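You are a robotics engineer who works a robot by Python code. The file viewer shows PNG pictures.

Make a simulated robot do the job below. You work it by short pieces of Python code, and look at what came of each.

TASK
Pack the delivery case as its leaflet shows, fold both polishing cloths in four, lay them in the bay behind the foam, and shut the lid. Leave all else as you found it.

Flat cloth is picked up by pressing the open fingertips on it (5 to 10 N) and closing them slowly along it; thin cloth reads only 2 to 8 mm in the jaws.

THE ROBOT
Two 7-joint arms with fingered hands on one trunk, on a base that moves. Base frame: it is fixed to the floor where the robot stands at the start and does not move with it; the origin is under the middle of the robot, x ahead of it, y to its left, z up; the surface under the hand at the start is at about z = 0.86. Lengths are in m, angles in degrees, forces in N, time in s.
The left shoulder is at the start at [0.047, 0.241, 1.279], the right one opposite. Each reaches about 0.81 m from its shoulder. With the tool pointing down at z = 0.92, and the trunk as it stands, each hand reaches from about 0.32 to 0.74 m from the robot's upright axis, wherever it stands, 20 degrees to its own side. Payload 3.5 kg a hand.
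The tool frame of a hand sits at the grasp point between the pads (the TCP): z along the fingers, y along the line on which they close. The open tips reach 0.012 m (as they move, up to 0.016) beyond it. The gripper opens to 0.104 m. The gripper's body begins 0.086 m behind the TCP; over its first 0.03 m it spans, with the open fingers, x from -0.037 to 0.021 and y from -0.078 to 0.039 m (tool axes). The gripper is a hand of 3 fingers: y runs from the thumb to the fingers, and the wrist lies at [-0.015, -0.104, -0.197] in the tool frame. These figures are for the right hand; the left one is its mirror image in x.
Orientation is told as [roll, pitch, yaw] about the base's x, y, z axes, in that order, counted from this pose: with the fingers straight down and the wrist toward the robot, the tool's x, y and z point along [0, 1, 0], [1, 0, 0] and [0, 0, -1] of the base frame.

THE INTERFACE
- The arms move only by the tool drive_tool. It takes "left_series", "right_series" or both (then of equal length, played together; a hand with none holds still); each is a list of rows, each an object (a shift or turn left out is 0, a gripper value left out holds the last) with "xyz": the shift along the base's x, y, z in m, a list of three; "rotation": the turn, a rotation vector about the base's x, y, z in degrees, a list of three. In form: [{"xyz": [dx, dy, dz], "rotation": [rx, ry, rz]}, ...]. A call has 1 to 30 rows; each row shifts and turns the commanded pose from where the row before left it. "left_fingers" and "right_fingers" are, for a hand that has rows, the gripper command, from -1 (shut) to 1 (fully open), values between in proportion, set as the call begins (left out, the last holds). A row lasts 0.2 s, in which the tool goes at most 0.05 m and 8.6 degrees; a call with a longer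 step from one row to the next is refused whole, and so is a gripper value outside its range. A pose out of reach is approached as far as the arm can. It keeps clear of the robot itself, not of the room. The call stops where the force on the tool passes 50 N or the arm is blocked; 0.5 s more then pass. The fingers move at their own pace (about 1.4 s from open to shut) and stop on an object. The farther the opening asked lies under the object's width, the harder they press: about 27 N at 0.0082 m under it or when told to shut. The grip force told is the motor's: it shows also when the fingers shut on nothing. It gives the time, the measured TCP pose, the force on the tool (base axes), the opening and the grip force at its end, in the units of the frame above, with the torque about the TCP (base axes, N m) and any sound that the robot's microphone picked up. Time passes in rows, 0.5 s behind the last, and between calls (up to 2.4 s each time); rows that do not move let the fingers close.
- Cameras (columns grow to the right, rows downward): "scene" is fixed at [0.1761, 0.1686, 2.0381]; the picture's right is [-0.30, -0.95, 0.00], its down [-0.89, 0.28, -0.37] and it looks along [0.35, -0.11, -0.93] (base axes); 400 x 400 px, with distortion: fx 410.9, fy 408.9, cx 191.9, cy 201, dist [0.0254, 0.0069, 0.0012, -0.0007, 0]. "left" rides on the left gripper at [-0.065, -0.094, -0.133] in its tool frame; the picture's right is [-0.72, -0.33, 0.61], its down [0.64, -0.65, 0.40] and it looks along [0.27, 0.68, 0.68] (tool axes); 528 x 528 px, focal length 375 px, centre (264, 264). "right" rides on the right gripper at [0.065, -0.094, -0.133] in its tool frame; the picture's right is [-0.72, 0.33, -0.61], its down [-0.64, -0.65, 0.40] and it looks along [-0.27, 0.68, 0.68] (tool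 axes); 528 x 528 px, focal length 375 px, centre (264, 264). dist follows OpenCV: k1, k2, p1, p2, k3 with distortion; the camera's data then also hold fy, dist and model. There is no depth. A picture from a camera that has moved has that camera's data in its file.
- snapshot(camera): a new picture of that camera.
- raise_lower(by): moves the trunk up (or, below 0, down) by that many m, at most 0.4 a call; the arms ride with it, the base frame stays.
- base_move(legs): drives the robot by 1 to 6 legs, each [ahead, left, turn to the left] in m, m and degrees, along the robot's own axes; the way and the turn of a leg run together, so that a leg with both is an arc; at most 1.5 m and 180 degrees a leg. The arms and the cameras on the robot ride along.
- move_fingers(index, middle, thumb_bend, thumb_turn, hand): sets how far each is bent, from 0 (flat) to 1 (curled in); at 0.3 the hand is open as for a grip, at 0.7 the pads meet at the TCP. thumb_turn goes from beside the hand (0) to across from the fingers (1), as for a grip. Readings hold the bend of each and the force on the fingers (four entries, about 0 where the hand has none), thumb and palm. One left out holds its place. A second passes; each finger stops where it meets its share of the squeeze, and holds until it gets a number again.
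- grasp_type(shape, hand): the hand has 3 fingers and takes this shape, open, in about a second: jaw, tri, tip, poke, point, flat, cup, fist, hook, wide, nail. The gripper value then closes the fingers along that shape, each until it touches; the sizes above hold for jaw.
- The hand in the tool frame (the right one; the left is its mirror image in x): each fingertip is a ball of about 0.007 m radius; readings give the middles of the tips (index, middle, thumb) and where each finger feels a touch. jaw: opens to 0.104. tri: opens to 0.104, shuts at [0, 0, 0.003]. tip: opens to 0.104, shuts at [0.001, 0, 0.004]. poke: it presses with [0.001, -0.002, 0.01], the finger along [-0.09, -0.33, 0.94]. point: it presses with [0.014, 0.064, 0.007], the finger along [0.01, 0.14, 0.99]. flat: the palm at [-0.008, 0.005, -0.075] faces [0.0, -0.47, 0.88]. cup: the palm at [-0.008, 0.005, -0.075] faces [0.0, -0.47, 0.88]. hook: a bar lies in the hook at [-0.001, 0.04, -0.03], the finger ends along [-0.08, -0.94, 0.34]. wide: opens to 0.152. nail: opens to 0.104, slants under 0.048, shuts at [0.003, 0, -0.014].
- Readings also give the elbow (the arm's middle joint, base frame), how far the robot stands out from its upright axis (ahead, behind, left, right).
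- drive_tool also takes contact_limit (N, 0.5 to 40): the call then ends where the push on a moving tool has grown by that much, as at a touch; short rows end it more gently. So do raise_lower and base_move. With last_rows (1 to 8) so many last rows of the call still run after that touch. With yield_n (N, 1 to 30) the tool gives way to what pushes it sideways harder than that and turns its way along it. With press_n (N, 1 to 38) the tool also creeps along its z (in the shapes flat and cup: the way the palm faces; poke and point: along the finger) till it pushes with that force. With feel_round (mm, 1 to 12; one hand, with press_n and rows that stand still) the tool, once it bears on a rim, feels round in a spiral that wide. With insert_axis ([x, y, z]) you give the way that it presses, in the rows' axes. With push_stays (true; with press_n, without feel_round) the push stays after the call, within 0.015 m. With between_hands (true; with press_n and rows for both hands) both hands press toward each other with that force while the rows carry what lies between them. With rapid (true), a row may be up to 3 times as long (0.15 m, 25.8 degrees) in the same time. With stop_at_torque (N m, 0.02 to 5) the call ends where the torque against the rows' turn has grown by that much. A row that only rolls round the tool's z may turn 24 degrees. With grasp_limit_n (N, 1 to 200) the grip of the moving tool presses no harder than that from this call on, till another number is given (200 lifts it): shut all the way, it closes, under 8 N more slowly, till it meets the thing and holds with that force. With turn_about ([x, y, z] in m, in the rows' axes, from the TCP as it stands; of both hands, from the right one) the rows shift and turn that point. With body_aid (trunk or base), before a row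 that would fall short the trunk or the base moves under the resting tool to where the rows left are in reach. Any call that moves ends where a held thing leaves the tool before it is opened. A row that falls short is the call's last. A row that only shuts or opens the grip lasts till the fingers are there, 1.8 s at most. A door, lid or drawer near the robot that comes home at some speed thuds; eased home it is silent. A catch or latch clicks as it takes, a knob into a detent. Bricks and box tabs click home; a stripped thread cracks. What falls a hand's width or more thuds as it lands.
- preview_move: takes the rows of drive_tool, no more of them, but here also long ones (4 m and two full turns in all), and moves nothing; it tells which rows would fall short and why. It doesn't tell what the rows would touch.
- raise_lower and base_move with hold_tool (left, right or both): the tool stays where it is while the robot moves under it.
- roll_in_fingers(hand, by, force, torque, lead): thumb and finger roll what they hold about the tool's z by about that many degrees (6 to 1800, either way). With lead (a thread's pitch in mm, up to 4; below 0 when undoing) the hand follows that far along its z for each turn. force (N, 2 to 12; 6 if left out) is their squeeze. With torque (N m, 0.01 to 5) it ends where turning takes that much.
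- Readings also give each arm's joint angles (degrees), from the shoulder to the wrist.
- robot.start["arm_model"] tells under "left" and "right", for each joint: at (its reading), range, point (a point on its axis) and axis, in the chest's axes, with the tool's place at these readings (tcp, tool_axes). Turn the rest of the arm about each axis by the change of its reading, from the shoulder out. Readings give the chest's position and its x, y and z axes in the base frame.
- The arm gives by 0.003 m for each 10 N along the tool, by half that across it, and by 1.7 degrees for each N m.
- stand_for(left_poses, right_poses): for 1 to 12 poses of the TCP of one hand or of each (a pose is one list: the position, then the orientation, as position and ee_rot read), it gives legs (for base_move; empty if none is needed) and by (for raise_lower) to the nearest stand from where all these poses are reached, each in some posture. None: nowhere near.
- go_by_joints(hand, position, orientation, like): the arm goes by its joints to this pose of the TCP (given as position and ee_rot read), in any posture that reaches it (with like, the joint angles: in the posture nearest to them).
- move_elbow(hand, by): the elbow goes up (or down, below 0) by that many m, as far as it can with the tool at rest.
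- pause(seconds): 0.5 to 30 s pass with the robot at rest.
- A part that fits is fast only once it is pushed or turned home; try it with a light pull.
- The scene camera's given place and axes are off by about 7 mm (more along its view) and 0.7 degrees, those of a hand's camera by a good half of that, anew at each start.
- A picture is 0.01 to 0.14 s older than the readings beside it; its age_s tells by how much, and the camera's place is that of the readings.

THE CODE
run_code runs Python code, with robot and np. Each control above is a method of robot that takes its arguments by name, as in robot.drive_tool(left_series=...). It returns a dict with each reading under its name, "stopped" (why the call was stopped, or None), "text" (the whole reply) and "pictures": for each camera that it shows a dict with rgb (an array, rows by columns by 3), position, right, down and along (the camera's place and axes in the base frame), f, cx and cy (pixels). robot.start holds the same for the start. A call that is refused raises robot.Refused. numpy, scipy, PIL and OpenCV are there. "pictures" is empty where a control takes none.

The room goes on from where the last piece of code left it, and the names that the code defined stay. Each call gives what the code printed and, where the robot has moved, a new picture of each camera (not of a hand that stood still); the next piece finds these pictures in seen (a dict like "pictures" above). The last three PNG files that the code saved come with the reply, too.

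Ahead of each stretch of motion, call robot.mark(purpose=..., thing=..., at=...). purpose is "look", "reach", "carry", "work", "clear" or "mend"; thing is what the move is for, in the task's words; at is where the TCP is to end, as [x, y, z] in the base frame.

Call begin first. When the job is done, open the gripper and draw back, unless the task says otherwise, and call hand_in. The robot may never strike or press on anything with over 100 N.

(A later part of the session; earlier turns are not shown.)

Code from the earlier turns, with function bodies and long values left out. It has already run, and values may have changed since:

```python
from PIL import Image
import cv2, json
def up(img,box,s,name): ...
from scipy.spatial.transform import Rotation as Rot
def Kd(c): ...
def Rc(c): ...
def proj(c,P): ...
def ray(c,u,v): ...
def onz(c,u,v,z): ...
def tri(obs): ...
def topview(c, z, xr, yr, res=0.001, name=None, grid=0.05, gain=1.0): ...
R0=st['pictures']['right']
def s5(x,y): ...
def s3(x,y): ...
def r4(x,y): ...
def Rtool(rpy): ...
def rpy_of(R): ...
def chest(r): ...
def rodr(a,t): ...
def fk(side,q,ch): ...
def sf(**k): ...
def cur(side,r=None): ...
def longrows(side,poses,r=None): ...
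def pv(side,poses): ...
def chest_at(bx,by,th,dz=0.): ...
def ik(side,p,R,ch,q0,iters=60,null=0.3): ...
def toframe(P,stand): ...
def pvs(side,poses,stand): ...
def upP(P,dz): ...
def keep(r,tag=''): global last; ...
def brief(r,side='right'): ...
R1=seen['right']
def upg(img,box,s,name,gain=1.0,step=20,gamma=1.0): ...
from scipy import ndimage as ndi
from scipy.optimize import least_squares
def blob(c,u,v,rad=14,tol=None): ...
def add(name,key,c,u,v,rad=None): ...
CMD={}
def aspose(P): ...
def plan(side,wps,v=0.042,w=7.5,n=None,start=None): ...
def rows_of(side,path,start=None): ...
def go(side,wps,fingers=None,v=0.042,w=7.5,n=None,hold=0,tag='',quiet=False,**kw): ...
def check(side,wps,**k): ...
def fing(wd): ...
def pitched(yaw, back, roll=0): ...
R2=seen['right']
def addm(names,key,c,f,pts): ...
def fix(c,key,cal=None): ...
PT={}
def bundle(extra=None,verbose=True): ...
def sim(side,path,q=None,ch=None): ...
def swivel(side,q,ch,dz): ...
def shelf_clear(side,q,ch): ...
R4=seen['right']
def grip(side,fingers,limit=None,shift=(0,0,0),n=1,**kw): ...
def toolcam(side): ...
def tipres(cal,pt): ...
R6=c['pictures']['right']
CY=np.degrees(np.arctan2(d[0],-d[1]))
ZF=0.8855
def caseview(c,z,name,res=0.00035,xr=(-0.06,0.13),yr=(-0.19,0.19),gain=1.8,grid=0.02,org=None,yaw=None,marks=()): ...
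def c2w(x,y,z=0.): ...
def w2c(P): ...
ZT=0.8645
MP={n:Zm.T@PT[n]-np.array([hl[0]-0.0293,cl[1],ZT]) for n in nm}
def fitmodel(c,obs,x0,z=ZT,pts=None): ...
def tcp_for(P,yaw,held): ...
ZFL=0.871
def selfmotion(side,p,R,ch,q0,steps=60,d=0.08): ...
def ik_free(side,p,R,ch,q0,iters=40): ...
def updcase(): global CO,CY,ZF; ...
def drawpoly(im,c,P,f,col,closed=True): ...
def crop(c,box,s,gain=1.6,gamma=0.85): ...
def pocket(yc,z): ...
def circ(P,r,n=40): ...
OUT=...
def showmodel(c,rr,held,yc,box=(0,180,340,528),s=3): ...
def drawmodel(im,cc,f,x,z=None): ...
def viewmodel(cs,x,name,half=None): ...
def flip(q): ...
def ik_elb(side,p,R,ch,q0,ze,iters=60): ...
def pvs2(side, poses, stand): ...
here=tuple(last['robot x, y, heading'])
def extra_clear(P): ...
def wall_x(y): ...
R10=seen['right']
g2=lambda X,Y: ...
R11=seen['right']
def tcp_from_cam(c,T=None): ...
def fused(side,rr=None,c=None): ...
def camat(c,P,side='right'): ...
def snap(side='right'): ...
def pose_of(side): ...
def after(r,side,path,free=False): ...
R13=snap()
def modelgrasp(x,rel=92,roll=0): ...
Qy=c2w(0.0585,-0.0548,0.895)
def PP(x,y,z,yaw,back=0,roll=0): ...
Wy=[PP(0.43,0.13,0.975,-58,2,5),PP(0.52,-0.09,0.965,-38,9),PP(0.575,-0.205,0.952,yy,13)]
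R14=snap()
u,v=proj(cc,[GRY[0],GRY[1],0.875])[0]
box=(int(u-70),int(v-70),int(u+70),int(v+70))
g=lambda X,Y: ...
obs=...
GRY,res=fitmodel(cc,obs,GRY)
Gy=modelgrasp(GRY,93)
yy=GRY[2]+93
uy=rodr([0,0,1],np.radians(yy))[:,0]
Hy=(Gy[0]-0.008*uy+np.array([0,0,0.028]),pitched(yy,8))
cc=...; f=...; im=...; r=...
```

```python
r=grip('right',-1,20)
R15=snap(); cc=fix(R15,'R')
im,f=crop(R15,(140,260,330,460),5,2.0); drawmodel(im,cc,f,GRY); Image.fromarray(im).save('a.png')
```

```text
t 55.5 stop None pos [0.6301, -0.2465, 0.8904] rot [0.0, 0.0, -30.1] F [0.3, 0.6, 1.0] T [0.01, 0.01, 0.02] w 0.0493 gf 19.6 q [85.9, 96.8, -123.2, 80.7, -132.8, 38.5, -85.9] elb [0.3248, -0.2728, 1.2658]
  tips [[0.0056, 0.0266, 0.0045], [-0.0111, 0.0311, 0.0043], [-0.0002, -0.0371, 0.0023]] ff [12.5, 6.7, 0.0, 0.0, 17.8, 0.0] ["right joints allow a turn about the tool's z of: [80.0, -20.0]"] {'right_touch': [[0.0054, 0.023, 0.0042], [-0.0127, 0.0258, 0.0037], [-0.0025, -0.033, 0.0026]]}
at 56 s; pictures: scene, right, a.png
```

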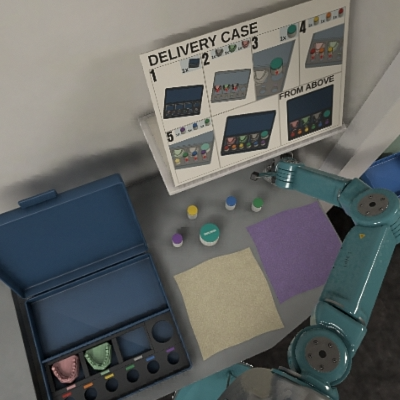

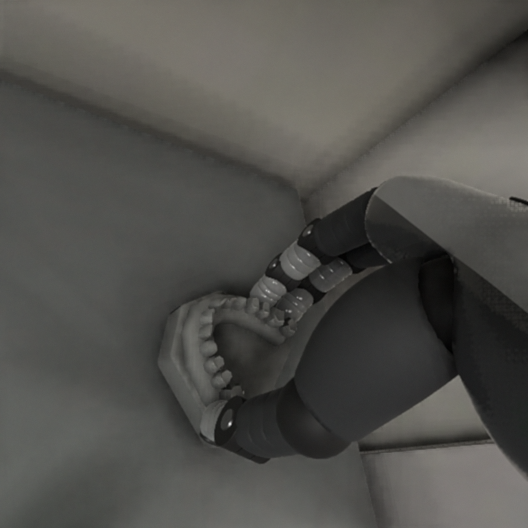

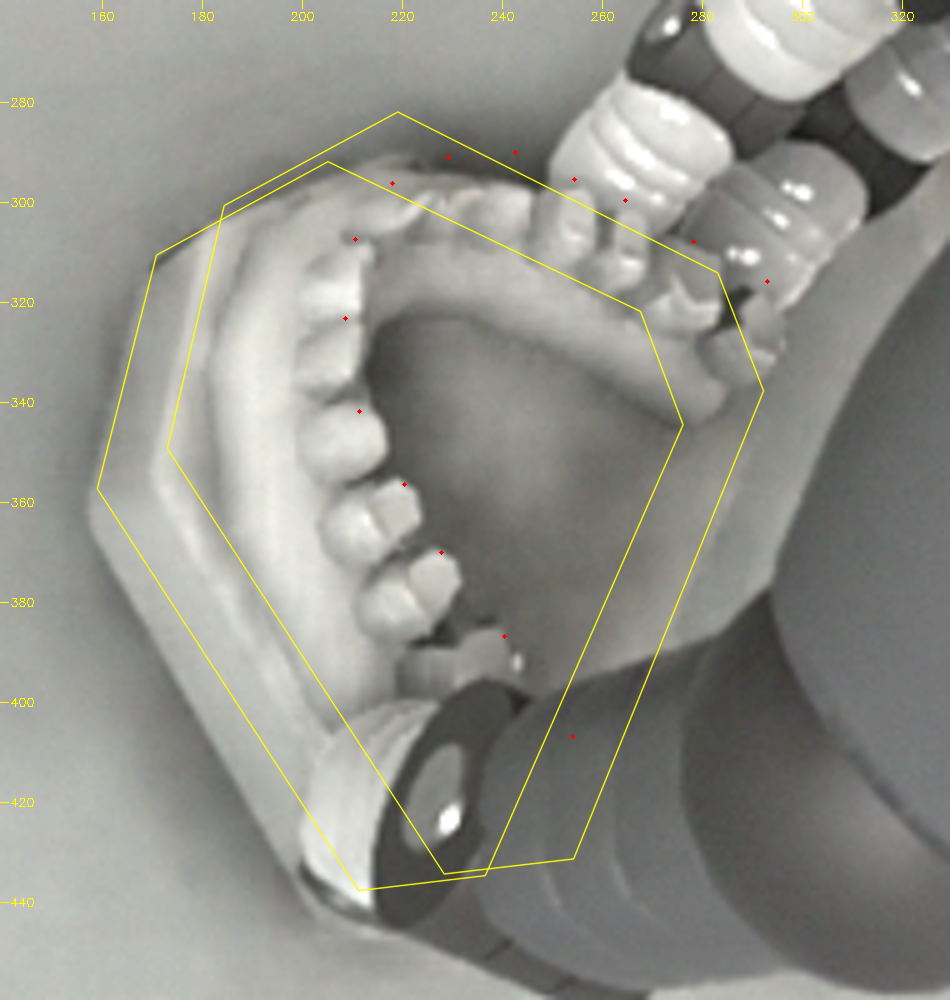

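```python
g=lambda X,Y:(140+(X+.5)/5-.5,260+(Y+.5)/5-.5)
obs=[(n,g(*P)) for n,P in dict(R1=(478,655),R2=(420,580),R3=(385,512),R4=(355,435),L0=(760,328),L1=(690,280),L2=(628,240),L3=(575,215),b2=(88,515),t2=(160,480)).items()]
x,res=fitmodel(cc,obs,GRY); print(x,res)
p,R=R15['tcp']; held=(R.T@(np.array([x[0],x[1],ZT])-p),R.T@rodr([0,0,1],np.radians(x[2]))); print(held[0])
Q=tcp_for(c2w(0.051,-0.0548,ZFL),CY,held); print(Q[0].round(4),rpy_of(Q[1]).round(1))
W=[(p+np.array([-0.002,0.001,0.022]),pitched(-30,3)),PP(0.595,-0.19,0.95,-25,11),PP(0.54,-0.03,0.955,-3,6),PP(0.43,0.17,0.958,42,0),(Q[0]+np.array([0.035,-0.012,0.052]),rodr([0,0,1],np.radians(-14))@Q[1]),(Q[0]+np.array([0,0,0.034]),Q[1])]
c_=check('right',W+[Q],v=0.04,w=8); print(c_,sim('right',plan('right',W)))
if 'every' in c_[1]:
    robot.mark(purpose='carry',thing='grey model',at=Q[0].tolist())
    r=go('right',W,v=0.04,w=8,tag='hover grey pocket')
    print(r['right_finger forces'],r['right_fingertips'])
    R16=snap()
def showmodel(c,held,yc,box=(0,180,340,528),s=3):
    cc=fix(c,'R'); im,f=crop(c,box,s); p,R=c['tcp']
    for y in(0.1243,0.0348,-0.0548): drawpoly(im,cc,pocket(y,ZF),f,(0,255,0))
    for i in range(6): drawpoly(im,cc,circ(c2w(-0.0222,0.1393-0.0557*i,ZF),0.0159),f,(0,255,0))
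    Rm=R@held[1]; Pm=p+R@held[0]
    for h in(0.0,0.0135): drawpoly(im,cc,[Pm+Rm@np.array([x,y,h]) for x,y in OUT],f,(255,255,0))
    for n in MP:
        if n[0] in'LR': X,Y=f(*proj(cc,Pm+Rm@MP[n])[0]); cv2.circle(im,(int(X),int(Y)),2,(255,0,0),-1)
    Image.fromarray(im).save('a.png')
    print('model in case',(w2c(Pm)-[0.051,yc,0]).round(4),Rot.from_matrix(Rm).as_euler('xyz',degrees=True).round(1),CY)
if 'every' in c_[1]: showmodel(R16,held,-0.0548)
```

```text
[   0.63061878   -0.24034329 -125.94432108] [ 1.2  3.6  0.5  0.8  0.5  0.4 -1.8  0.5  1.8 -0.7  0.9  0.1 -0.1 -0.7
  0.2 -0.3 -1.4 -1.5 -1.8 -2.4]
[ 0.00624873 -0.0025975   0.02540171]
[0.2703 0.2997 0.8964] [ -0.    0.  101.1]
(22, 'every row is in reach') ({'wrist': 0.031, 'fore': 0.043, 'elbow': 0.047, 'hand': 0.047}, np.float64(0.0), array([  94.,   43., -121.,  119., -135.,   32., -136.]))
t 60.4 stop None pos [0.2704, 0.2995, 0.93] rot [-0.2, 0.0, 101.0] F [0.2, 0.4, -2.7] T [-0.01, 0.0, -0.01] w 0.0482 gf 20.0 q [93.9, 43.2, -121.6, 119.6, -136.0, 31.7, -135.2] elb [0.4238, -0.015, 1.2609]
["right joints allow a turn about the tool's z of: [350.0, -10.0]"]
[12.0, 6.7, 0.0, 0.1, 17.6, 0.1] [[0.0056, 0.0266, 0.0045], [-0.0111, 0.0311, 0.0043], [-0.0016, -0.0378, 0.0036]]
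model in case [ 2.000e-04 -5.000e-04  9.043e-01] [ 0.  -0.2  5.2] 5.258007670542316
at 60 s; pictures: scene, right, a.png
```

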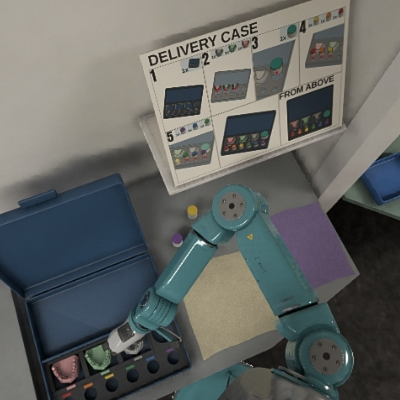

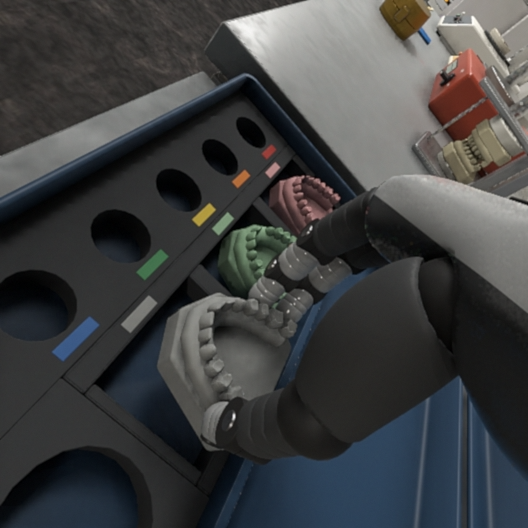

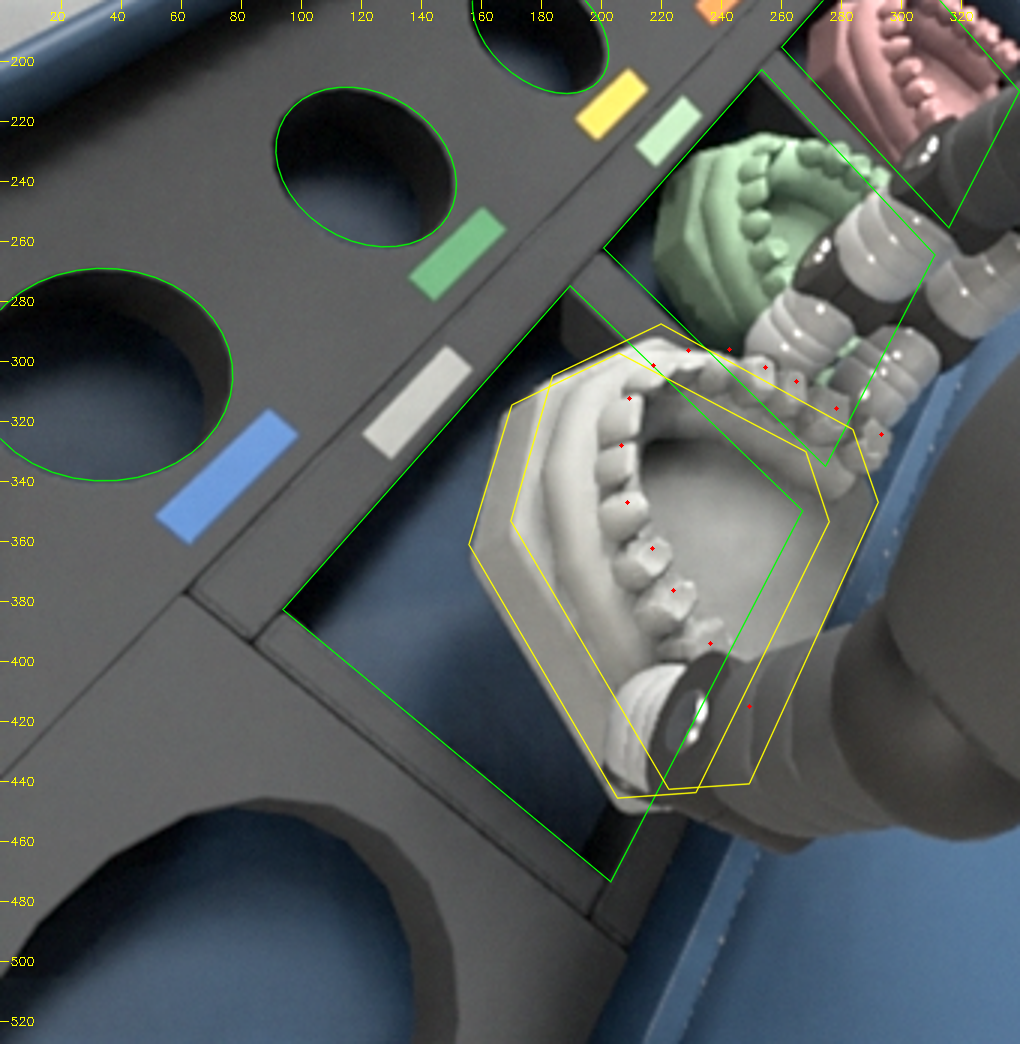

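```python
Q=tcp_for(c2w(0.051,-0.0548+0.0013,0.869),CY,held)
r=go('right',[(Q[0]+np.array([0,0,0.024]),Q[1]),Q],v=0.012,tag='place grey',contact_limit=4)
p,R=fused('right'); zb=(p+R@held[0])[2]; print('bottom',zb)
if zb<0.878:
    robot.mark(purpose='clear',thing='grey model',at=[0.29,0.28,0.955])
    r=grip('right',fing(0.064),shift=(0,0,0.001),n=2)
    p,R=pose_of('right')
    r=go('right',[(p+np.array([0,0,0.022]),R),(p+np.array([0.025,-0.01,0.055]),pitched(88,0,0))],v=0.03,tag='clear grey')
    R17=snap()
```

```text
t 62.6 stop stopped in row 4 (right hand): the force on the tool changed by as much as was asked; the commanded pose now lies on the row's line, as far along as the tool got pos [0.2705, 0.3015, 0.8977] rot [-0.2, 0.0, 101.1] F [0.3, 0.4, -0.5] T [0.01, 0.04, 0.02] w 0.0482 gf 19.8 q [88.0, 41.8, -120.6, 115.4, -140.8, 30.2, -134.3] elb [0.4212, -0.0087, 1.2383]
["right joints allow a turn about the tool's z of: [360.0, -20.0]", "stopped in row 4 (right hand): the force on the tool changed by as much as was asked; the commanded pose now lies on the row's line, as far along as the tool got"]
bottom 0.8722460651883052
t 63.5 stop None pos [0.2705, 0.3013, 0.8979] rot [-0.2, 0.0, 101.0] F [-0.5, -0.2, -0.5] T [0.01, 0.02, -0.03] w 0.0575 gf 0.1 q [88.0, 41.9, -120.6, 115.4, -140.8, 30.3, -134.3] elb [0.4221, -0.0089, 1.2385]
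  tips [[0.006, 0.0299, 0.0035], [-0.0107, 0.0343, 0.0043], [-0.0008, -0.0413, 0.0035]] ff [0.0, 0.1, 0.1, 0.0, 0.0, 0.1] ["right joints allow a turn about the tool's z of: [350.0, -20.0]"] {}
t 64.9 stop None pos [0.2966, 0.2902, 0.9535] rot [0.4, -0.4, 87.9] F [0.3, -0.2, 0.2] T [0.03, 0.01, -0.01] w 0.0643 gf 0.0 q [93.0, 48.9, -116.0, 124.0, -138.8, 41.0, -125.1] elb [0.4259, -0.0438, 1.2612]
["right joints allow a turn about the tool's z of: [330.0, -20.0]"]
at 65 s; pictures: scene, right
```

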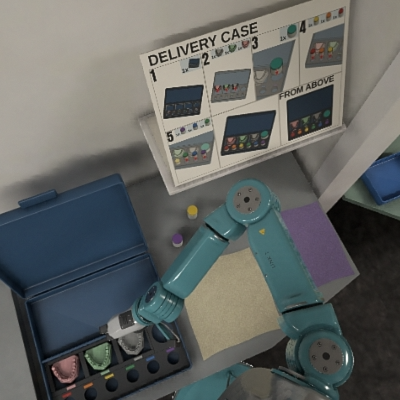

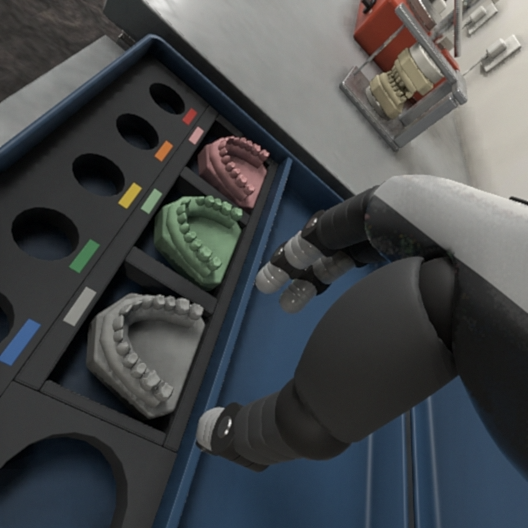

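```python
def contour(c,u,v,rad,tol=0.5):
    img=c['rgb'].astype(float); u0,v0=int(round(u)),int(round(v)); H,W=img.shape[:2]
    x0,x1,y0,y1=max(0,u0-rad),min(W,u0+rad+1),max(0,v0-rad),min(H,v0+rad+1)
    p=cv2.GaussianBlur(img[y0:y1,x0:x1],(0,0),0.6)
    q=img[max(0,v0-3):v0+4,max(0,u0-3):u0+4].reshape(-1,3); sat=q.max(1)-q.min(1); ref=np.median(q[sat>=np.median(sat)],0)
    d=ref-ref.mean(); d/=np.linalg.norm(d)
    ch=(p-p.mean(-1,keepdims=True)); s=(ch@d)/(p.mean(-1)+25); s0=((ref-ref.mean())@d)/(ref.mean()+25)
    cosang=(ch@d)/(np.linalg.norm(ch,axis=-1)+1e-6); s=np.where(cosang>0.75,s/s0,np.minimum(s/s0,0.2))
    s=cv2.resize(s,None,fx=4,fy=4,interpolation=cv2.INTER_LINEAR)
    lab,n=ndi.label(s>tol); sub=lab[max(0,(v0-y0)*4-12):(v0-y0)*4+14,max(0,(u0-x0)*4-12):(u0-x0)*4+14]; k=np.bincount(sub[sub>0]).argmax()
    m=ndi.binary_fill_holes(lab==k).astype(np.uint8)
    C=max(cv2.findContours(m,cv2.RETR_EXTERNAL,cv2.CHAIN_APPROX_NONE)[0],key=len)[:,0].astype(float)
    C=np.stack([x0+(C[:,0]+.5)/4-.5,y0+(C[:,1]+.5)/4-.5],1)
    ok=(C[:,0]>x0+.6)&(C[:,0]<x1-1.6)&(C[:,1]>y0+.6)&(C[:,1]<y1-1.6)
    C=C[ok]; return C[::max(1,len(C)//120)]
ANG=np.linspace(0,2*np.pi,48,endpoint=False); CS=np.stack([np.cos(ANG),np.sin(ANG),0*ANG],1)
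def caphull(cc,top,r,h,Rm=np.eye(3)):
    P=np.vstack([top+r*CS@Rm.T,top+r*CS@Rm.T-h*Rm[:,2]]); uv=proj(cc,P)
    return uv[cv2.convexHull(uv.astype(np.float32),returnPoints=False)[:,0]]
def sdist(C,Hh):
    a=Hh; b=np.roll(Hh,-1,0); e=b-a; n=np.stack([e[:,1],-e[:,0]],1); n/=np.linalg.norm(n,axis=1,keepdims=True)+1e-12
    n*=np.sign(((a-a.mean(0))*n).sum(1))[:,None]
    return (C@n.T-(a*n).sum(1)).max(1)
def fitcap(views,x0,free=(0,1,2,3,4)):
    x0=np.array(x0,float); free=list(free)
    def f(y):
        x=x0.copy(); x[free]=y
        return np.concatenate([sdist(C,caphull(cc,x[:3],x[3],x[4])) for cc,C in views])
    s=least_squares(f,x0[free],loss='cauchy',f_scale=0.7,x_scale=0.001); x=x0.copy(); x[free]=s.x
    return x,np.median(np.abs(s.fun)).round(2)
def view(c,P,r):
    cc=fix(c,'R'); u,v=proj(cc,P)[0]; rad=int(1.9*r*374.7/((np.array(P)-cc['position'])@cc['along']))+5
    return cc,contour(c,u,v,rad)
print('jar',fitcap([view(c,PT['cjar']+[0.01,0.0,0],0.032) for c in(R0,R1,R13)],[*PT['cjar'][:2],0.908,0.027,0.008]))
for n,cs in dict(cpur=(R0,R2,R13),cblu=(R0,R10,R11),cgrn=(R10,R14),cyel=(R0,R1,R10),cred=(R0,R1)).items():
    print(n,fitcap([view(c,PT[n],0.015) for c in cs],[*PT[n][:2],0.905,0.0145,0.007]))
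```

```text
jar (array([0.49318245, 0.0113888 , 0.90966694, 0.02690261, 0.00643674]), np.float64(0.26))
cpur (array([0.50476969, 0.10615226, 0.90360897, 0.01452796, 0.00603595]), np.float64(0.35))
cblu (array([ 0.56842404, -0.08105391,  0.90453336,  0.01422623,  0.00728586]), np.float64(0.48))
cgrn (array([ 0.54173831, -0.15595106,  0.9040927 ,  0.01445429,  0.00711442]), np.float64(0.34))
cyel (array([0.57308892, 0.03894783, 0.90509866, 0.01510959, 0.00441955]), np.float64(0.22))
cred (array([0.67262269, 0.04328346, 0.90583802, 0.01401022, 0.00523392]), np.float64(0.16))
at 65 s; pictures: none, as the robot has not moved
```

```python
JAR=np.array([0.4945,0.0103,0.9095]); JH=c2w(0.051,-0.137,0); print(JH)
ZFL=0.872
for y1,y2 in((50,90),(50,60),(30,30),(0,-20),(-30,-40)):
    print(y1,y2,pvs2('right',[PP(0.41,0.16,0.955,(88+y1)/2),PP(JAR[0],JAR[1],0.94,y1),PP(JAR[0],JAR[1],0.903,y1),PP(JAR[0],JAR[1],0.955,y1),PP(0.39,0.14,0.955,(y1+y2)/2),PP(JH[0],JH[1],0.945,y2),PP(JH[0],JH[1],0.91,y2)],here))
```

```text
[0.27224153 0.21410396 0.        ]
50 90 every row is in reach
50 60 right hand would fall short: row 7 (row 7: joint 5 at its end (1 is at the shoulder); short by 0.013 m and 0.0 degrees; another posture of the arm reaches the last pose; with body_aid the robot looks for a place from which the rows are in reach)
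30 30 every row is in reach
0 -20 every row is in reach
-30 -40 every row is in reach
at 65 s; pictures: scene
```

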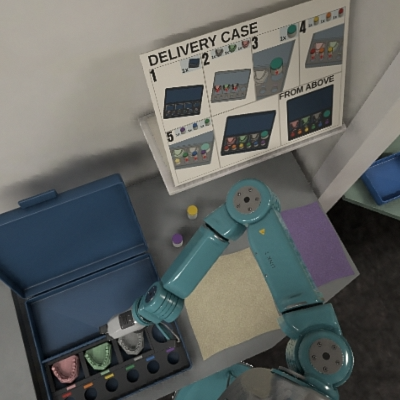

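```python
def cylgrasp(top,yaw,depth,back=0,roll=0):
    R=pitched(yaw,back,roll); return (np.array(top)-[0,0,depth]-R@np.array([-0.0018,0,0.0038]),R)
Gj=cylgrasp(JAR,55,0.008)
robot.mark(purpose='reach',thing='denture jar',at=Gj[0].tolist())
W=[PP(0.41,0.14,0.957,70),(Gj[0]+np.array([-0.006,0.002,0.033]),Gj[1])]
print(check('right',W+[Gj]),sim('right',plan('right',W+[Gj])))
r=go('right',W,fingers=fing(0.076),tag='hover jar')
R18=snap(); cc=fix(R18,'R')
def showcap(c,top,r,h,name='a.png',C=None,half=110,s=4,holes=False,Rm=np.eye(3)):
    cc=fix(c,'R'); u,v=proj(cc,top)[0]; x0=int(np.clip(u-half-20,0,528-2*half)); y0=int(np.clip(v-half+20,0,528-2*half))
    im,f=crop(c,(x0,y0,x0+2*half,y0+2*half),s,1.3)
    for dz in h: drawpoly(im,cc,np.array(top)+r*CS@Rm.T-dz*Rm[:,2],f,(255,255,0))
    if C is not None:
        for a in C: X,Y=f(*a); cv2.circle(im,(int(X),int(Y)),1,(255,0,0),-1)
    if holes:
        for i in range(6): drawpoly(im,cc,circ(c2w(-0.0222,0.1393-0.0557*i,ZF),0.0159),f,(0,255,0))
        drawpoly(im,cc,circ(c2w(0.051,-0.137,ZF),0.0288),f,(0,255,0))
    Image.fromarray(im).save(name)
showcap(R18,JAR,0.027,(0,0.0065,0.045),half=125)
```

```text
(10, 'every row is in reach') ({'wrist': 0.058, 'fore': 0.056, 'elbow': 0.05, 'hand': 0.073}, np.float64(0.0), array([  99.,   99., -130.,  113., -121.,   22., -160.]))
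t 67.3 stop None pos [0.4854, 0.0132, 0.9381] rot [0.2, -0.1, 55.1] F [0.3, 0.6, -0.1] T [0.02, 0.0, -0.02] w 0.0764 gf 0.1 q [91.3, 102.4, -117.6, 117.9, -116.1, 26.6, -162.9] elb [0.3059, -0.2889, 1.2684]
["right joints allow a turn about the tool's z of: [0.0, 0.0]"]
at 67 s; pictures: scene, right, a.png
```

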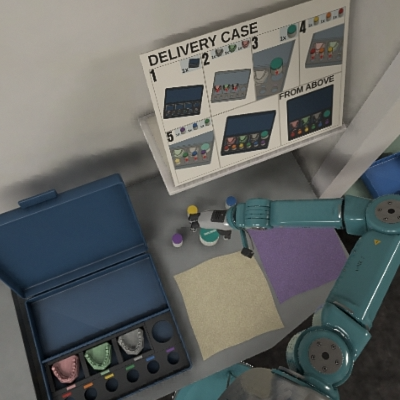

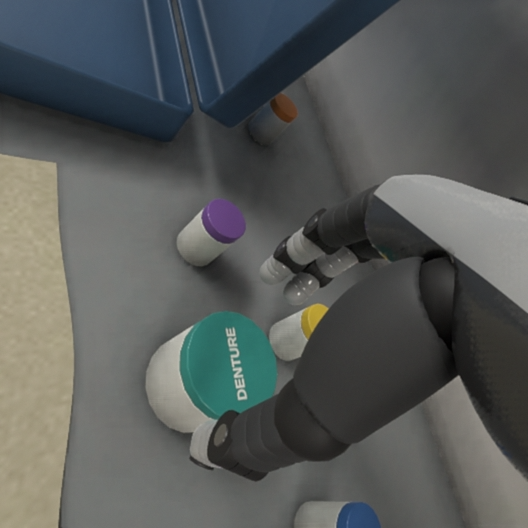

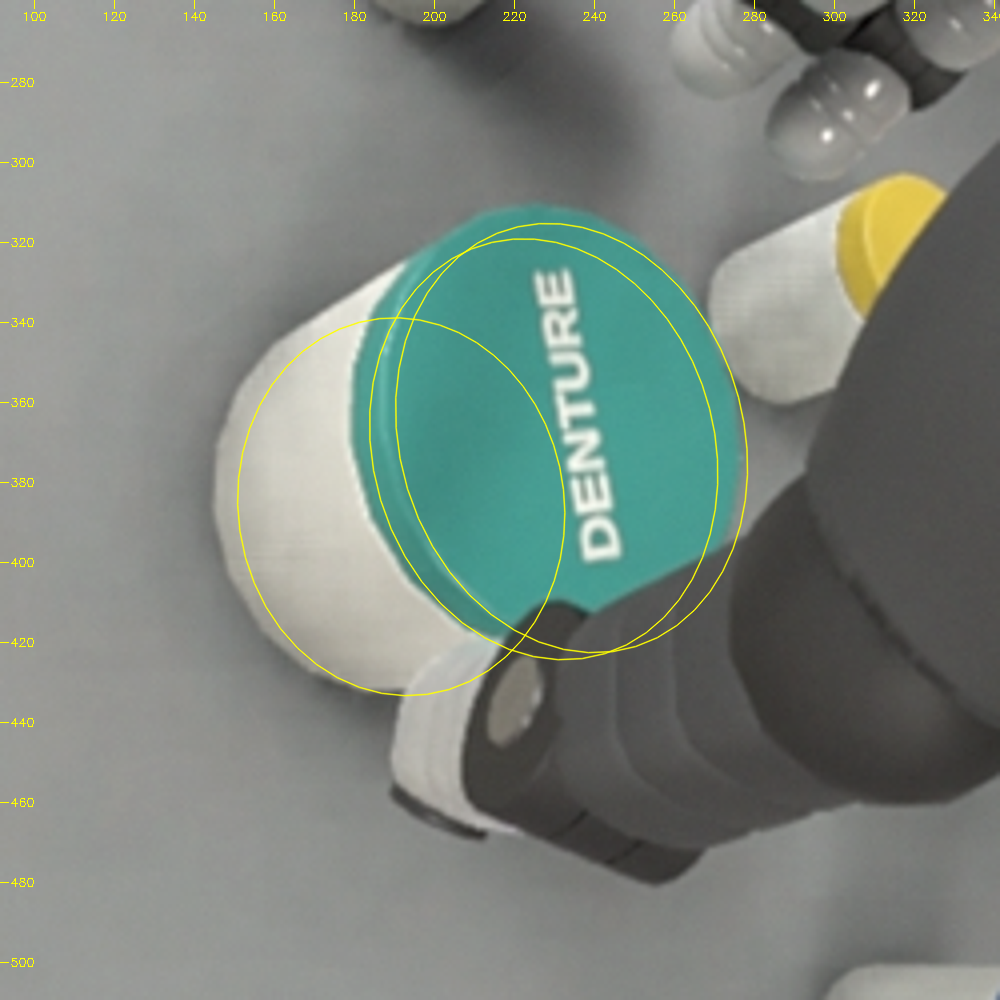

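```python
def fitcap1(views,x0,free):
    # occluded stretches of the outline lie inside the true hull: drop them step by step
    x=np.array(x0,float); vs=views
    for thr in(4,2,1.2):
        x,m=fitcap(vs,x,free); vs=[(cc,C[sdist(C,caphull(cc,x[:3],x[3],x[4]))>-thr]) for cc,C in views]
    x,m=fitcap(vs,x,free); return x,m,vs
x,m,vs=fitcap1([view(c,JAR+[0.008,0.0,0],0.034) for c in(R0,R1,R13,R18)],[*JAR,0.027,0.007],(0,1,2,3,4)); print(x,m)
x,m,vs=fitcap1([view(R18,JAR+[-0.008,0.01,0],0.036)],x,(0,1)); print(x,m)
JAR=x[:3]; RJ,HJ=x[3],x[4]
o0=onz(fix(R18,'R'),284,108,0.903); print(o0)
xo,m,vs=fitcap1([view(c,o0+[0.003,-0.005,0],0.017) for c in(R18,R4,R6)],[*o0[:2],0.9045,0.0144,0.007],(0,1,2)); print('orange',xo,m)
Gj=cylgrasp(JAR,55,0.008)
r=go('right',[(Gj[0]+np.array([0,0,0.018]),Gj[1]),Gj],v=0.016,tag='at jar')
r=grip('right',-1,20)
R19=snap()
x,m,vs=fitcap1([view(R19,JAR+[-0.01,0.012,0],0.038)],[*JAR,RJ,HJ],(0,1)); print(x,m)
showcap(R19,x[:3],RJ,(0,HJ,JAR[2]-ZT),half=125,C=vs[0][1])
```

```text
[0.49266182 0.01195332 0.91000461 0.02722159 0.00627982] 0.29
[0.49254566 0.0120962  0.91000461 0.02722159 0.00627982] 0.22
[0.58894151 0.25303353 0.903     ]
orange [0.59091037 0.25726238 0.90422938 0.0144     0.007     ] 0.32
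t 68.6 stop None pos [0.4915, 0.0123, 0.9053] rot [0.2, 0.0, 55.1] F [-0.6, -0.2, 0.1] T [-0.05, -0.04, -0.03] w 0.0764 gf 0.0 q [89.6, 97.7, -122.5, 113.0, -122.5, 20.1, -156.4] elb [0.3238, -0.2734, 1.2642]
["right joints allow a turn about the tool's z of: [0.0, 0.0]"]
t 70.1 stop None pos [0.4916, 0.0125, 0.9055] rot [0.1, 0.0, 55.1] F [-1.1, 0.4, -0.4] T [-0.01, 0.02, 0.0] w 0.0508 gf 18.0 q [89.6, 97.7, -122.4, 113.0, -122.5, 20.1, -156.4] elb [0.3238, -0.2734, 1.2642]
  tips [[0.0057, 0.0314, 0.0038], [-0.0103, 0.0298, 0.0042], [-0.0003, -0.0356, 0.0038]] ff [0.8, 0.5, 0.0, 0.0, 1.4, 0.0] ["right joints allow a turn about the tool's z of: [0.0, 0.0]"] {'right_touch': [[0.005, 0.025, 0.005], [-0.0093, 0.0253, 0.0037], [-0.0003, -0.0304, 0.0042]]}
[0.49106774 0.01083896 0.91000461 0.02722159 0.00627982] 0.27
at 70 s; pictures: scene, right, a.png
```

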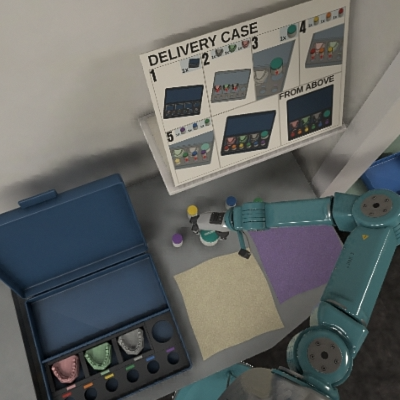

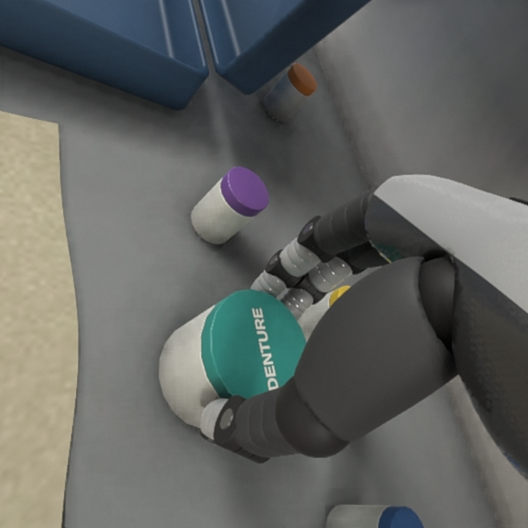

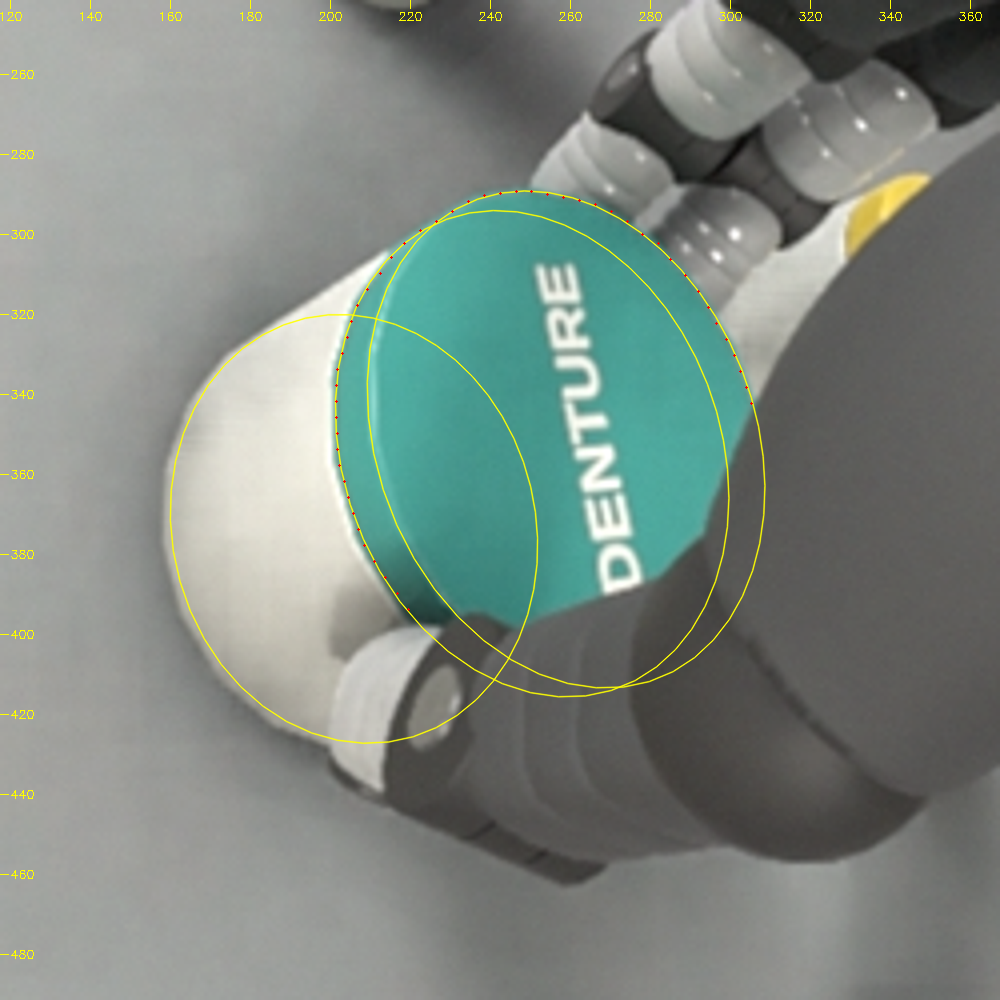

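```python
p,R=R19['tcp']; heldc=R.T@(x[:3]-p); print(heldc)
def tcp_cyl(top,yaw,heldc,back=0,roll=0):
    R=pitched(yaw,back,roll); return (np.array(top)-R@heldc,R)
HJAR=JAR[2]-ZT
Q=tcp_cyl([JH[0],JH[1],ZFL+HJAR],90,heldc)
W=[(p+np.array([-0.002,0.002,0.025]),R),PP(0.46,0.055,0.957,58),PP(0.36,0.175,0.96,78),(Q[0]+np.array([0.012,0,0.04]),Q[1]),(Q[0]+np.array([0,0,0.024]),Q[1])]
c_=check('right',W+[Q],v=0.036); print(c_)
if 'every' in c_[1]:
    robot.mark(purpose='carry',thing='denture jar',at=Q[0].tolist())
    r=go('right',W,v=0.036,tag='hover jar hole'); print(r['right_finger forces'],r['right_fingertips'])
    R20=snap(); p,R=R20['tcp']
    x,m,vs=fitcap1([view(R20,p+R@heldc+R@np.array([0.014,0,0]),0.04)],[*(p+R@heldc),RJ,HJ],(0,1)); print(x,m,'off',(x[:3]-JH).round(4))
    showcap(R20,x[:3],0.0275,(0,HJ,HJAR),half=150,s=3,C=vs[0][1],holes=True)
```

```text
[-0.00110147 -0.00205557 -0.00426923]
(12, 'every row is in reach')
t 72.7 stop None pos [0.2707, 0.2175, 0.9378] rot [-0.3, 0.2, 90.0] F [0.7, -0.6, -0.2] T [0.02, 0.03, 0.02] w 0.0457 gf 20.0 q [81.5, 62.1, -111.7, 136.4, -148.4, 45.0, -129.4] elb [0.4099, -0.1171, 1.2314]
["right joints allow a turn about the tool's z of: [330.0, -30.0]"]
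[12.6, 8.0, 0.0, 0.0, 19.7, 0.0] [[0.0055, 0.0295, 0.0039], [-0.0111, 0.0297, 0.0047], [0.0002, -0.0332, 0.0027]]
[0.27212148 0.21569901 0.94199101 0.02722159 0.00627982] 0.81 off [-1.00e-04  1.60e-03  9.42e-01]
at 73 s; pictures: scene, right, a.png
```

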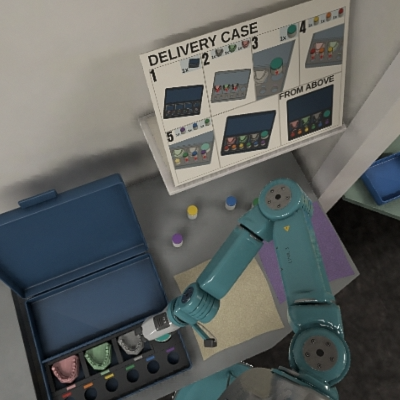

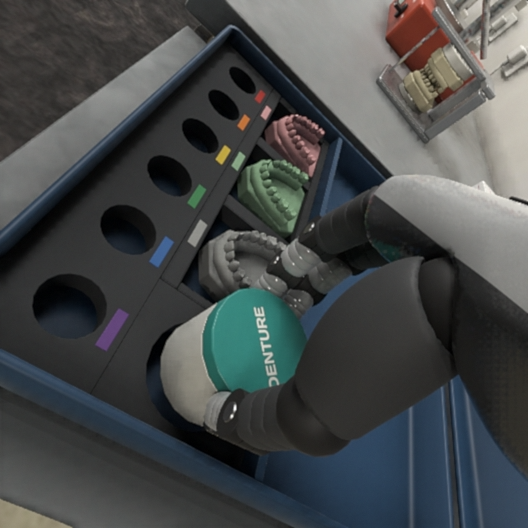

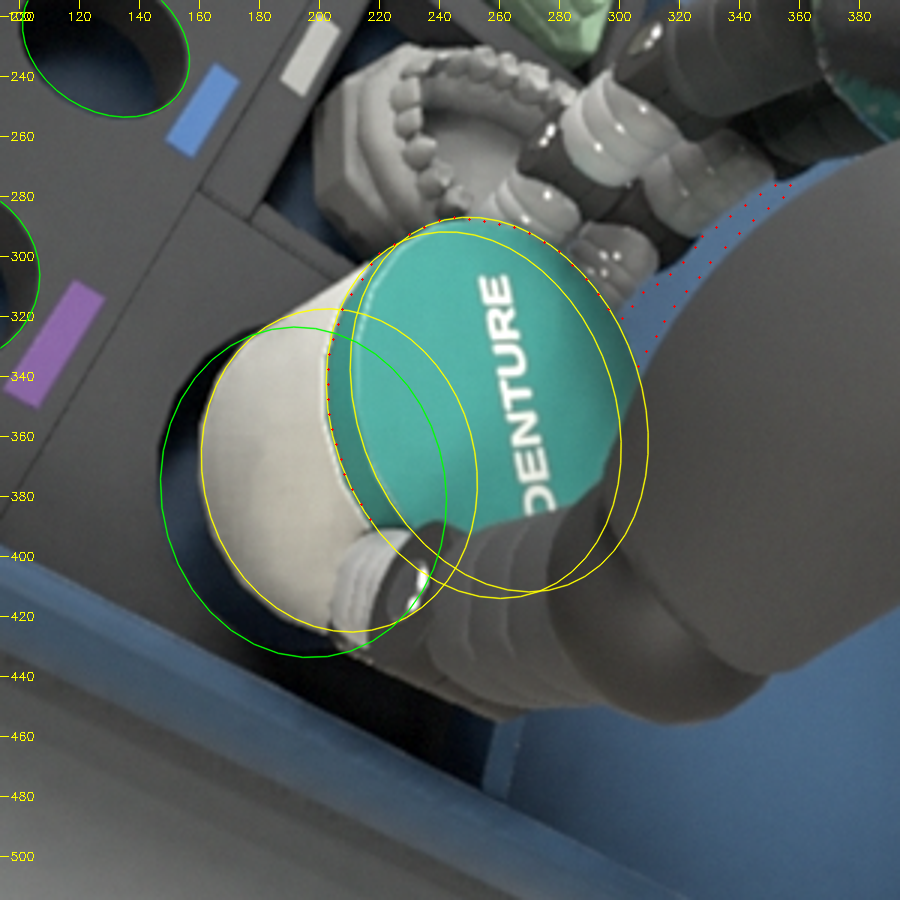

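```python
p,R=pose_of('right'); heldc=R20['tcp'][1].T@(x[:3]-R20['tcp'][0])
tgt=np.array([JH[0],JH[1]+0.0007,ZFL+HJAR-0.002]); Q=(tgt-R@heldc,R)
r=go('right',[(Q[0]+np.array([0,0,0.019]),R),Q],v=0.009,tag='place jar',contact_limit=4)
p,R=fused('right'); zb=(p+R@heldc)[2]-HJAR; print('bottom',zb,r['right_finger forces'])
if zb<0.8755:
    robot.mark(purpose='clear',thing='denture jar',at=[0.30,0.2,0.955])
    r=grip('right',fing(0.063),shift=(0,0,0.001),n=2)
    p,R=pose_of('right')
    r=go('right',[(p+np.array([0,0,0.02]),R),(p+np.array([0.035,-0.005,0.042]),pitched(82,0,0))],v=0.03,tag='clear jar')
R21=snap()
```

```text
t 74.0 stop stopped in row 3 (right hand): the force on the tool changed by as much as was asked; the commanded pose now lies on the row's line, as far along as the tool got pos [0.2716, 0.2147, 0.9285] rot [-0.3, 0.2, 90.0] F [0.4, -0.2, -0.7] T [-0.02, 0.06, 0.03] w 0.0455 gf 20.2 q [79.6, 61.9, -111.7, 135.3, -150.4, 44.2, -129.0] elb [0.4151, -0.112, 1.2278]
["right joints allow a turn about the tool's z of: [330.0, -30.0]", "stopped in row 3 (right hand): the force on the tool changed by as much as was asked; the commanded pose now lies on the row's line, as far along as the tool got"]
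bottom 0.8867234270191984 [11.9, 7.7, 0.0, 0.0, 19.4, 0.0]
at 74 s; pictures: scene, right
```

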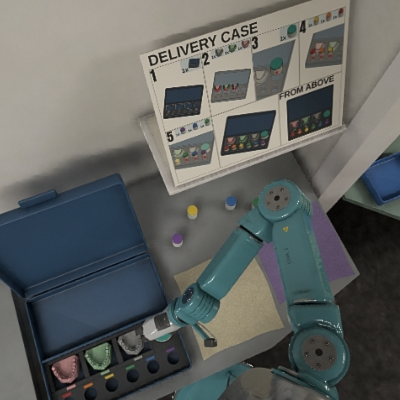

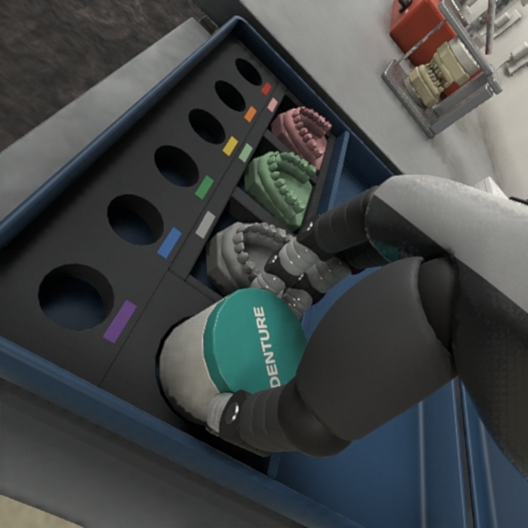

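```python
p,R=R21['tcp']; top=p+R@heldc; print(top-JH)
cc=fix(R21,'R'); im,f=crop(R21,(140,295,260,440),7,2.0,0.7)
drawpoly(im,cc,top+0.0275*CS-[0,0,HJAR],f,(255,255,0)); drawpoly(im,cc,circ(c2w(0.051,-0.137,ZF),0.0288),f,(0,255,0))
Image.fromarray(im).save('a.png')
im,f=crop(R21,(140,295,260,440),7,2.0,0.7); Image.fromarray(im).save('b.png')
caseview(fix(R16,'R'),ZF,'c.png',res=0.0001,xr=(0.01,0.095),yr=(-0.175,-0.09),grid=0.01,marks=[(0.051,-0.137,0.0288)],gain=2.5)
```

```text
[2.03939044e-04 7.59906833e-05 9.32553694e-01]
at 74 s; pictures: a.png, b.png, c.png
```

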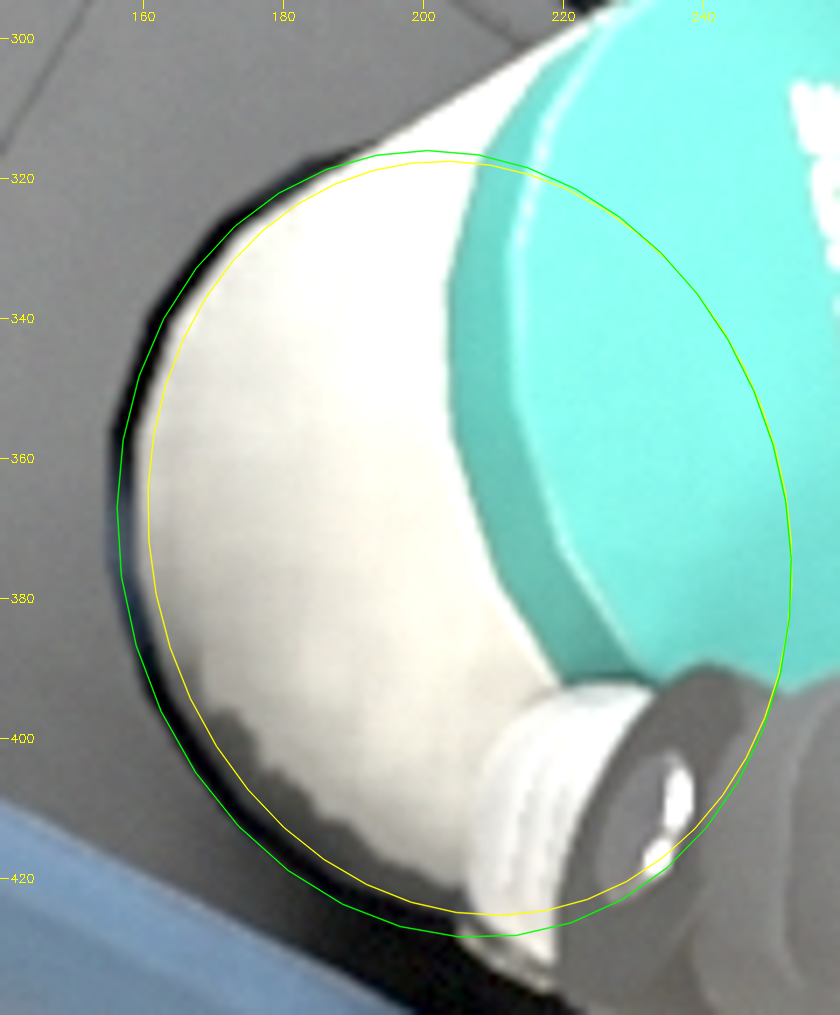

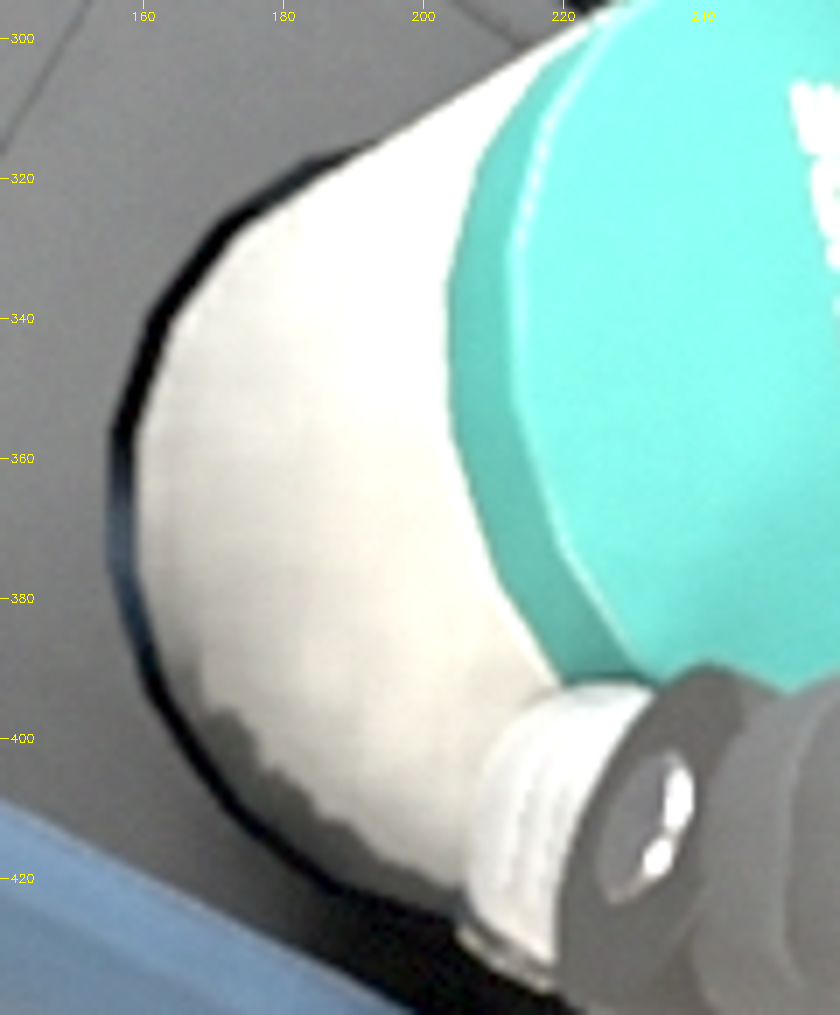

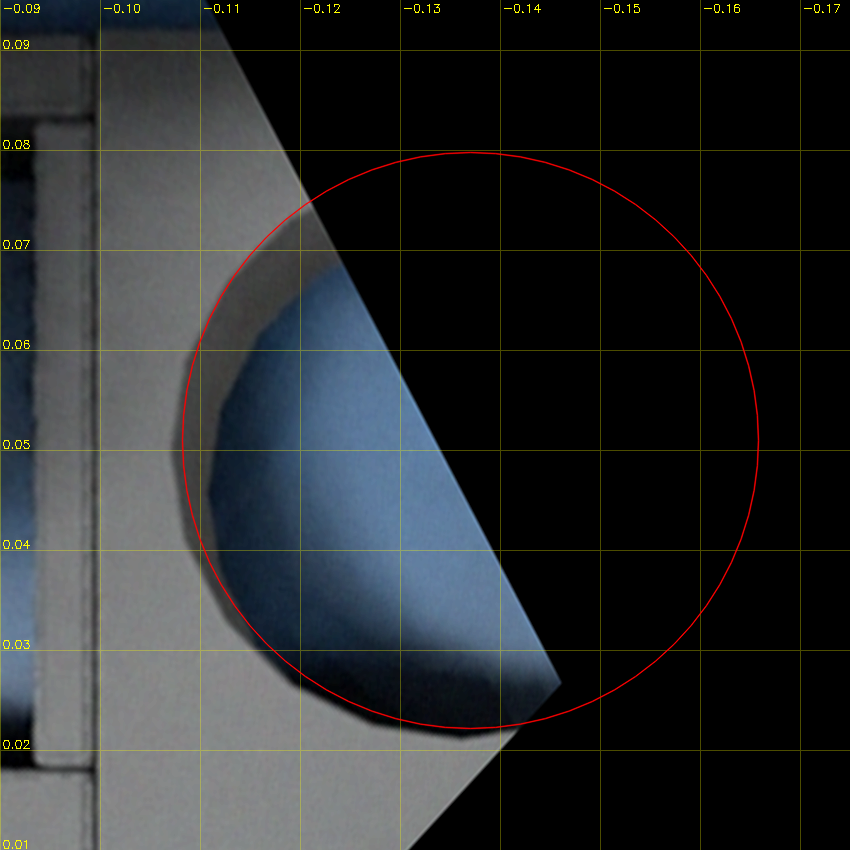

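```python
robot.mark(purpose='mend',thing='denture jar',at=[0.2705,0.2158,0.912])
p,R=R21['tcp']; CMD['right']=(p,R)
d=np.array([-0.0011,0.0007,0])
r=go('right',[(p+d+[0,0,-0.0005],R),(p+d+[0,0,-0.018],R)],v=0.004,tag='place jar2',contact_limit=5)
p,R=fused('right'); zb=(p+R@heldc)[2]-HJAR; print('bottom',zb,r['right_finger forces'])
if zb<0.8755:
    robot.mark(purpose='clear',thing='denture jar',at=[0.30,0.2,0.955])
    r=grip('right',fing(0.063),shift=(0,0,0.001),n=2)
    p,R=pose_of('right')
    r=go('right',[(p+np.array([0,0,0.02]),R),(p+np.array([0.035,-0.005,0.042]),pitched(82,0,0))],v=0.03,tag='clear jar')
R21=snap()
```

```text
t 75.8 stop stopped in row 6 (right hand): the force on the tool changed by as much as was asked; the commanded pose now lies on the row's line, as far along as the tool got pos [0.2715, 0.2165, 0.9134] rot [-0.3, 0.3, 90.0] F [0.0, -0.9, 0.5] T [-0.09, -0.01, 0.03] w 0.0455 gf 19.9 q [77.2, 60.7, -111.6, 133.4, -152.8, 43.4, -128.1] elb [0.4145, -0.112, 1.2191]
["right joints allow a turn about the tool's z of: [20.0, -30.0]", "stopped in row 6 (right hand): the force on the tool changed by as much as was asked; the commanded pose now lies on the row's line, as far along as the tool got"]
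bottom 0.8723538941814621 [12.3, 7.9, 0.1, 0.0, 19.6, 0.0]
t 76.7 stop None pos [0.272, 0.2171, 0.9148] rot [-0.3, 0.2, 90.0] F [-0.1, -0.3, 0.5] T [-0.02, -0.01, 0.03] w 0.0546 gf 0.1 q [77.2, 60.9, -111.5, 133.6, -152.8, 43.4, -128.1] elb [0.4136, -0.1123, 1.2192]
  tips [[0.0068, 0.0325, 0.0044], [-0.0109, 0.0338, 0.0035], [0.0016, -0.0369, 0.0031]] ff [0.0, 0.0, 0.1, 0.1, 0.0, 0.0] ["right joints allow a turn about the tool's z of: [20.0, -30.0]"] {}
t 78.0 stop None pos [0.3065, 0.211, 0.9572] rot [-0.1, 0.0, 82.1] F [-0.1, 0.0, -0.2] T [0.0, -0.01, 0.01] w 0.0661 gf 0.0 q [83.4, 66.9, -108.6, 136.5, -144.1, 46.9, -128.2] elb [0.4095, -0.1399, 1.2418]
["right joints allow a turn about the tool's z of: [330.0, -20.0]"]
at 78 s; pictures: scene, right
```

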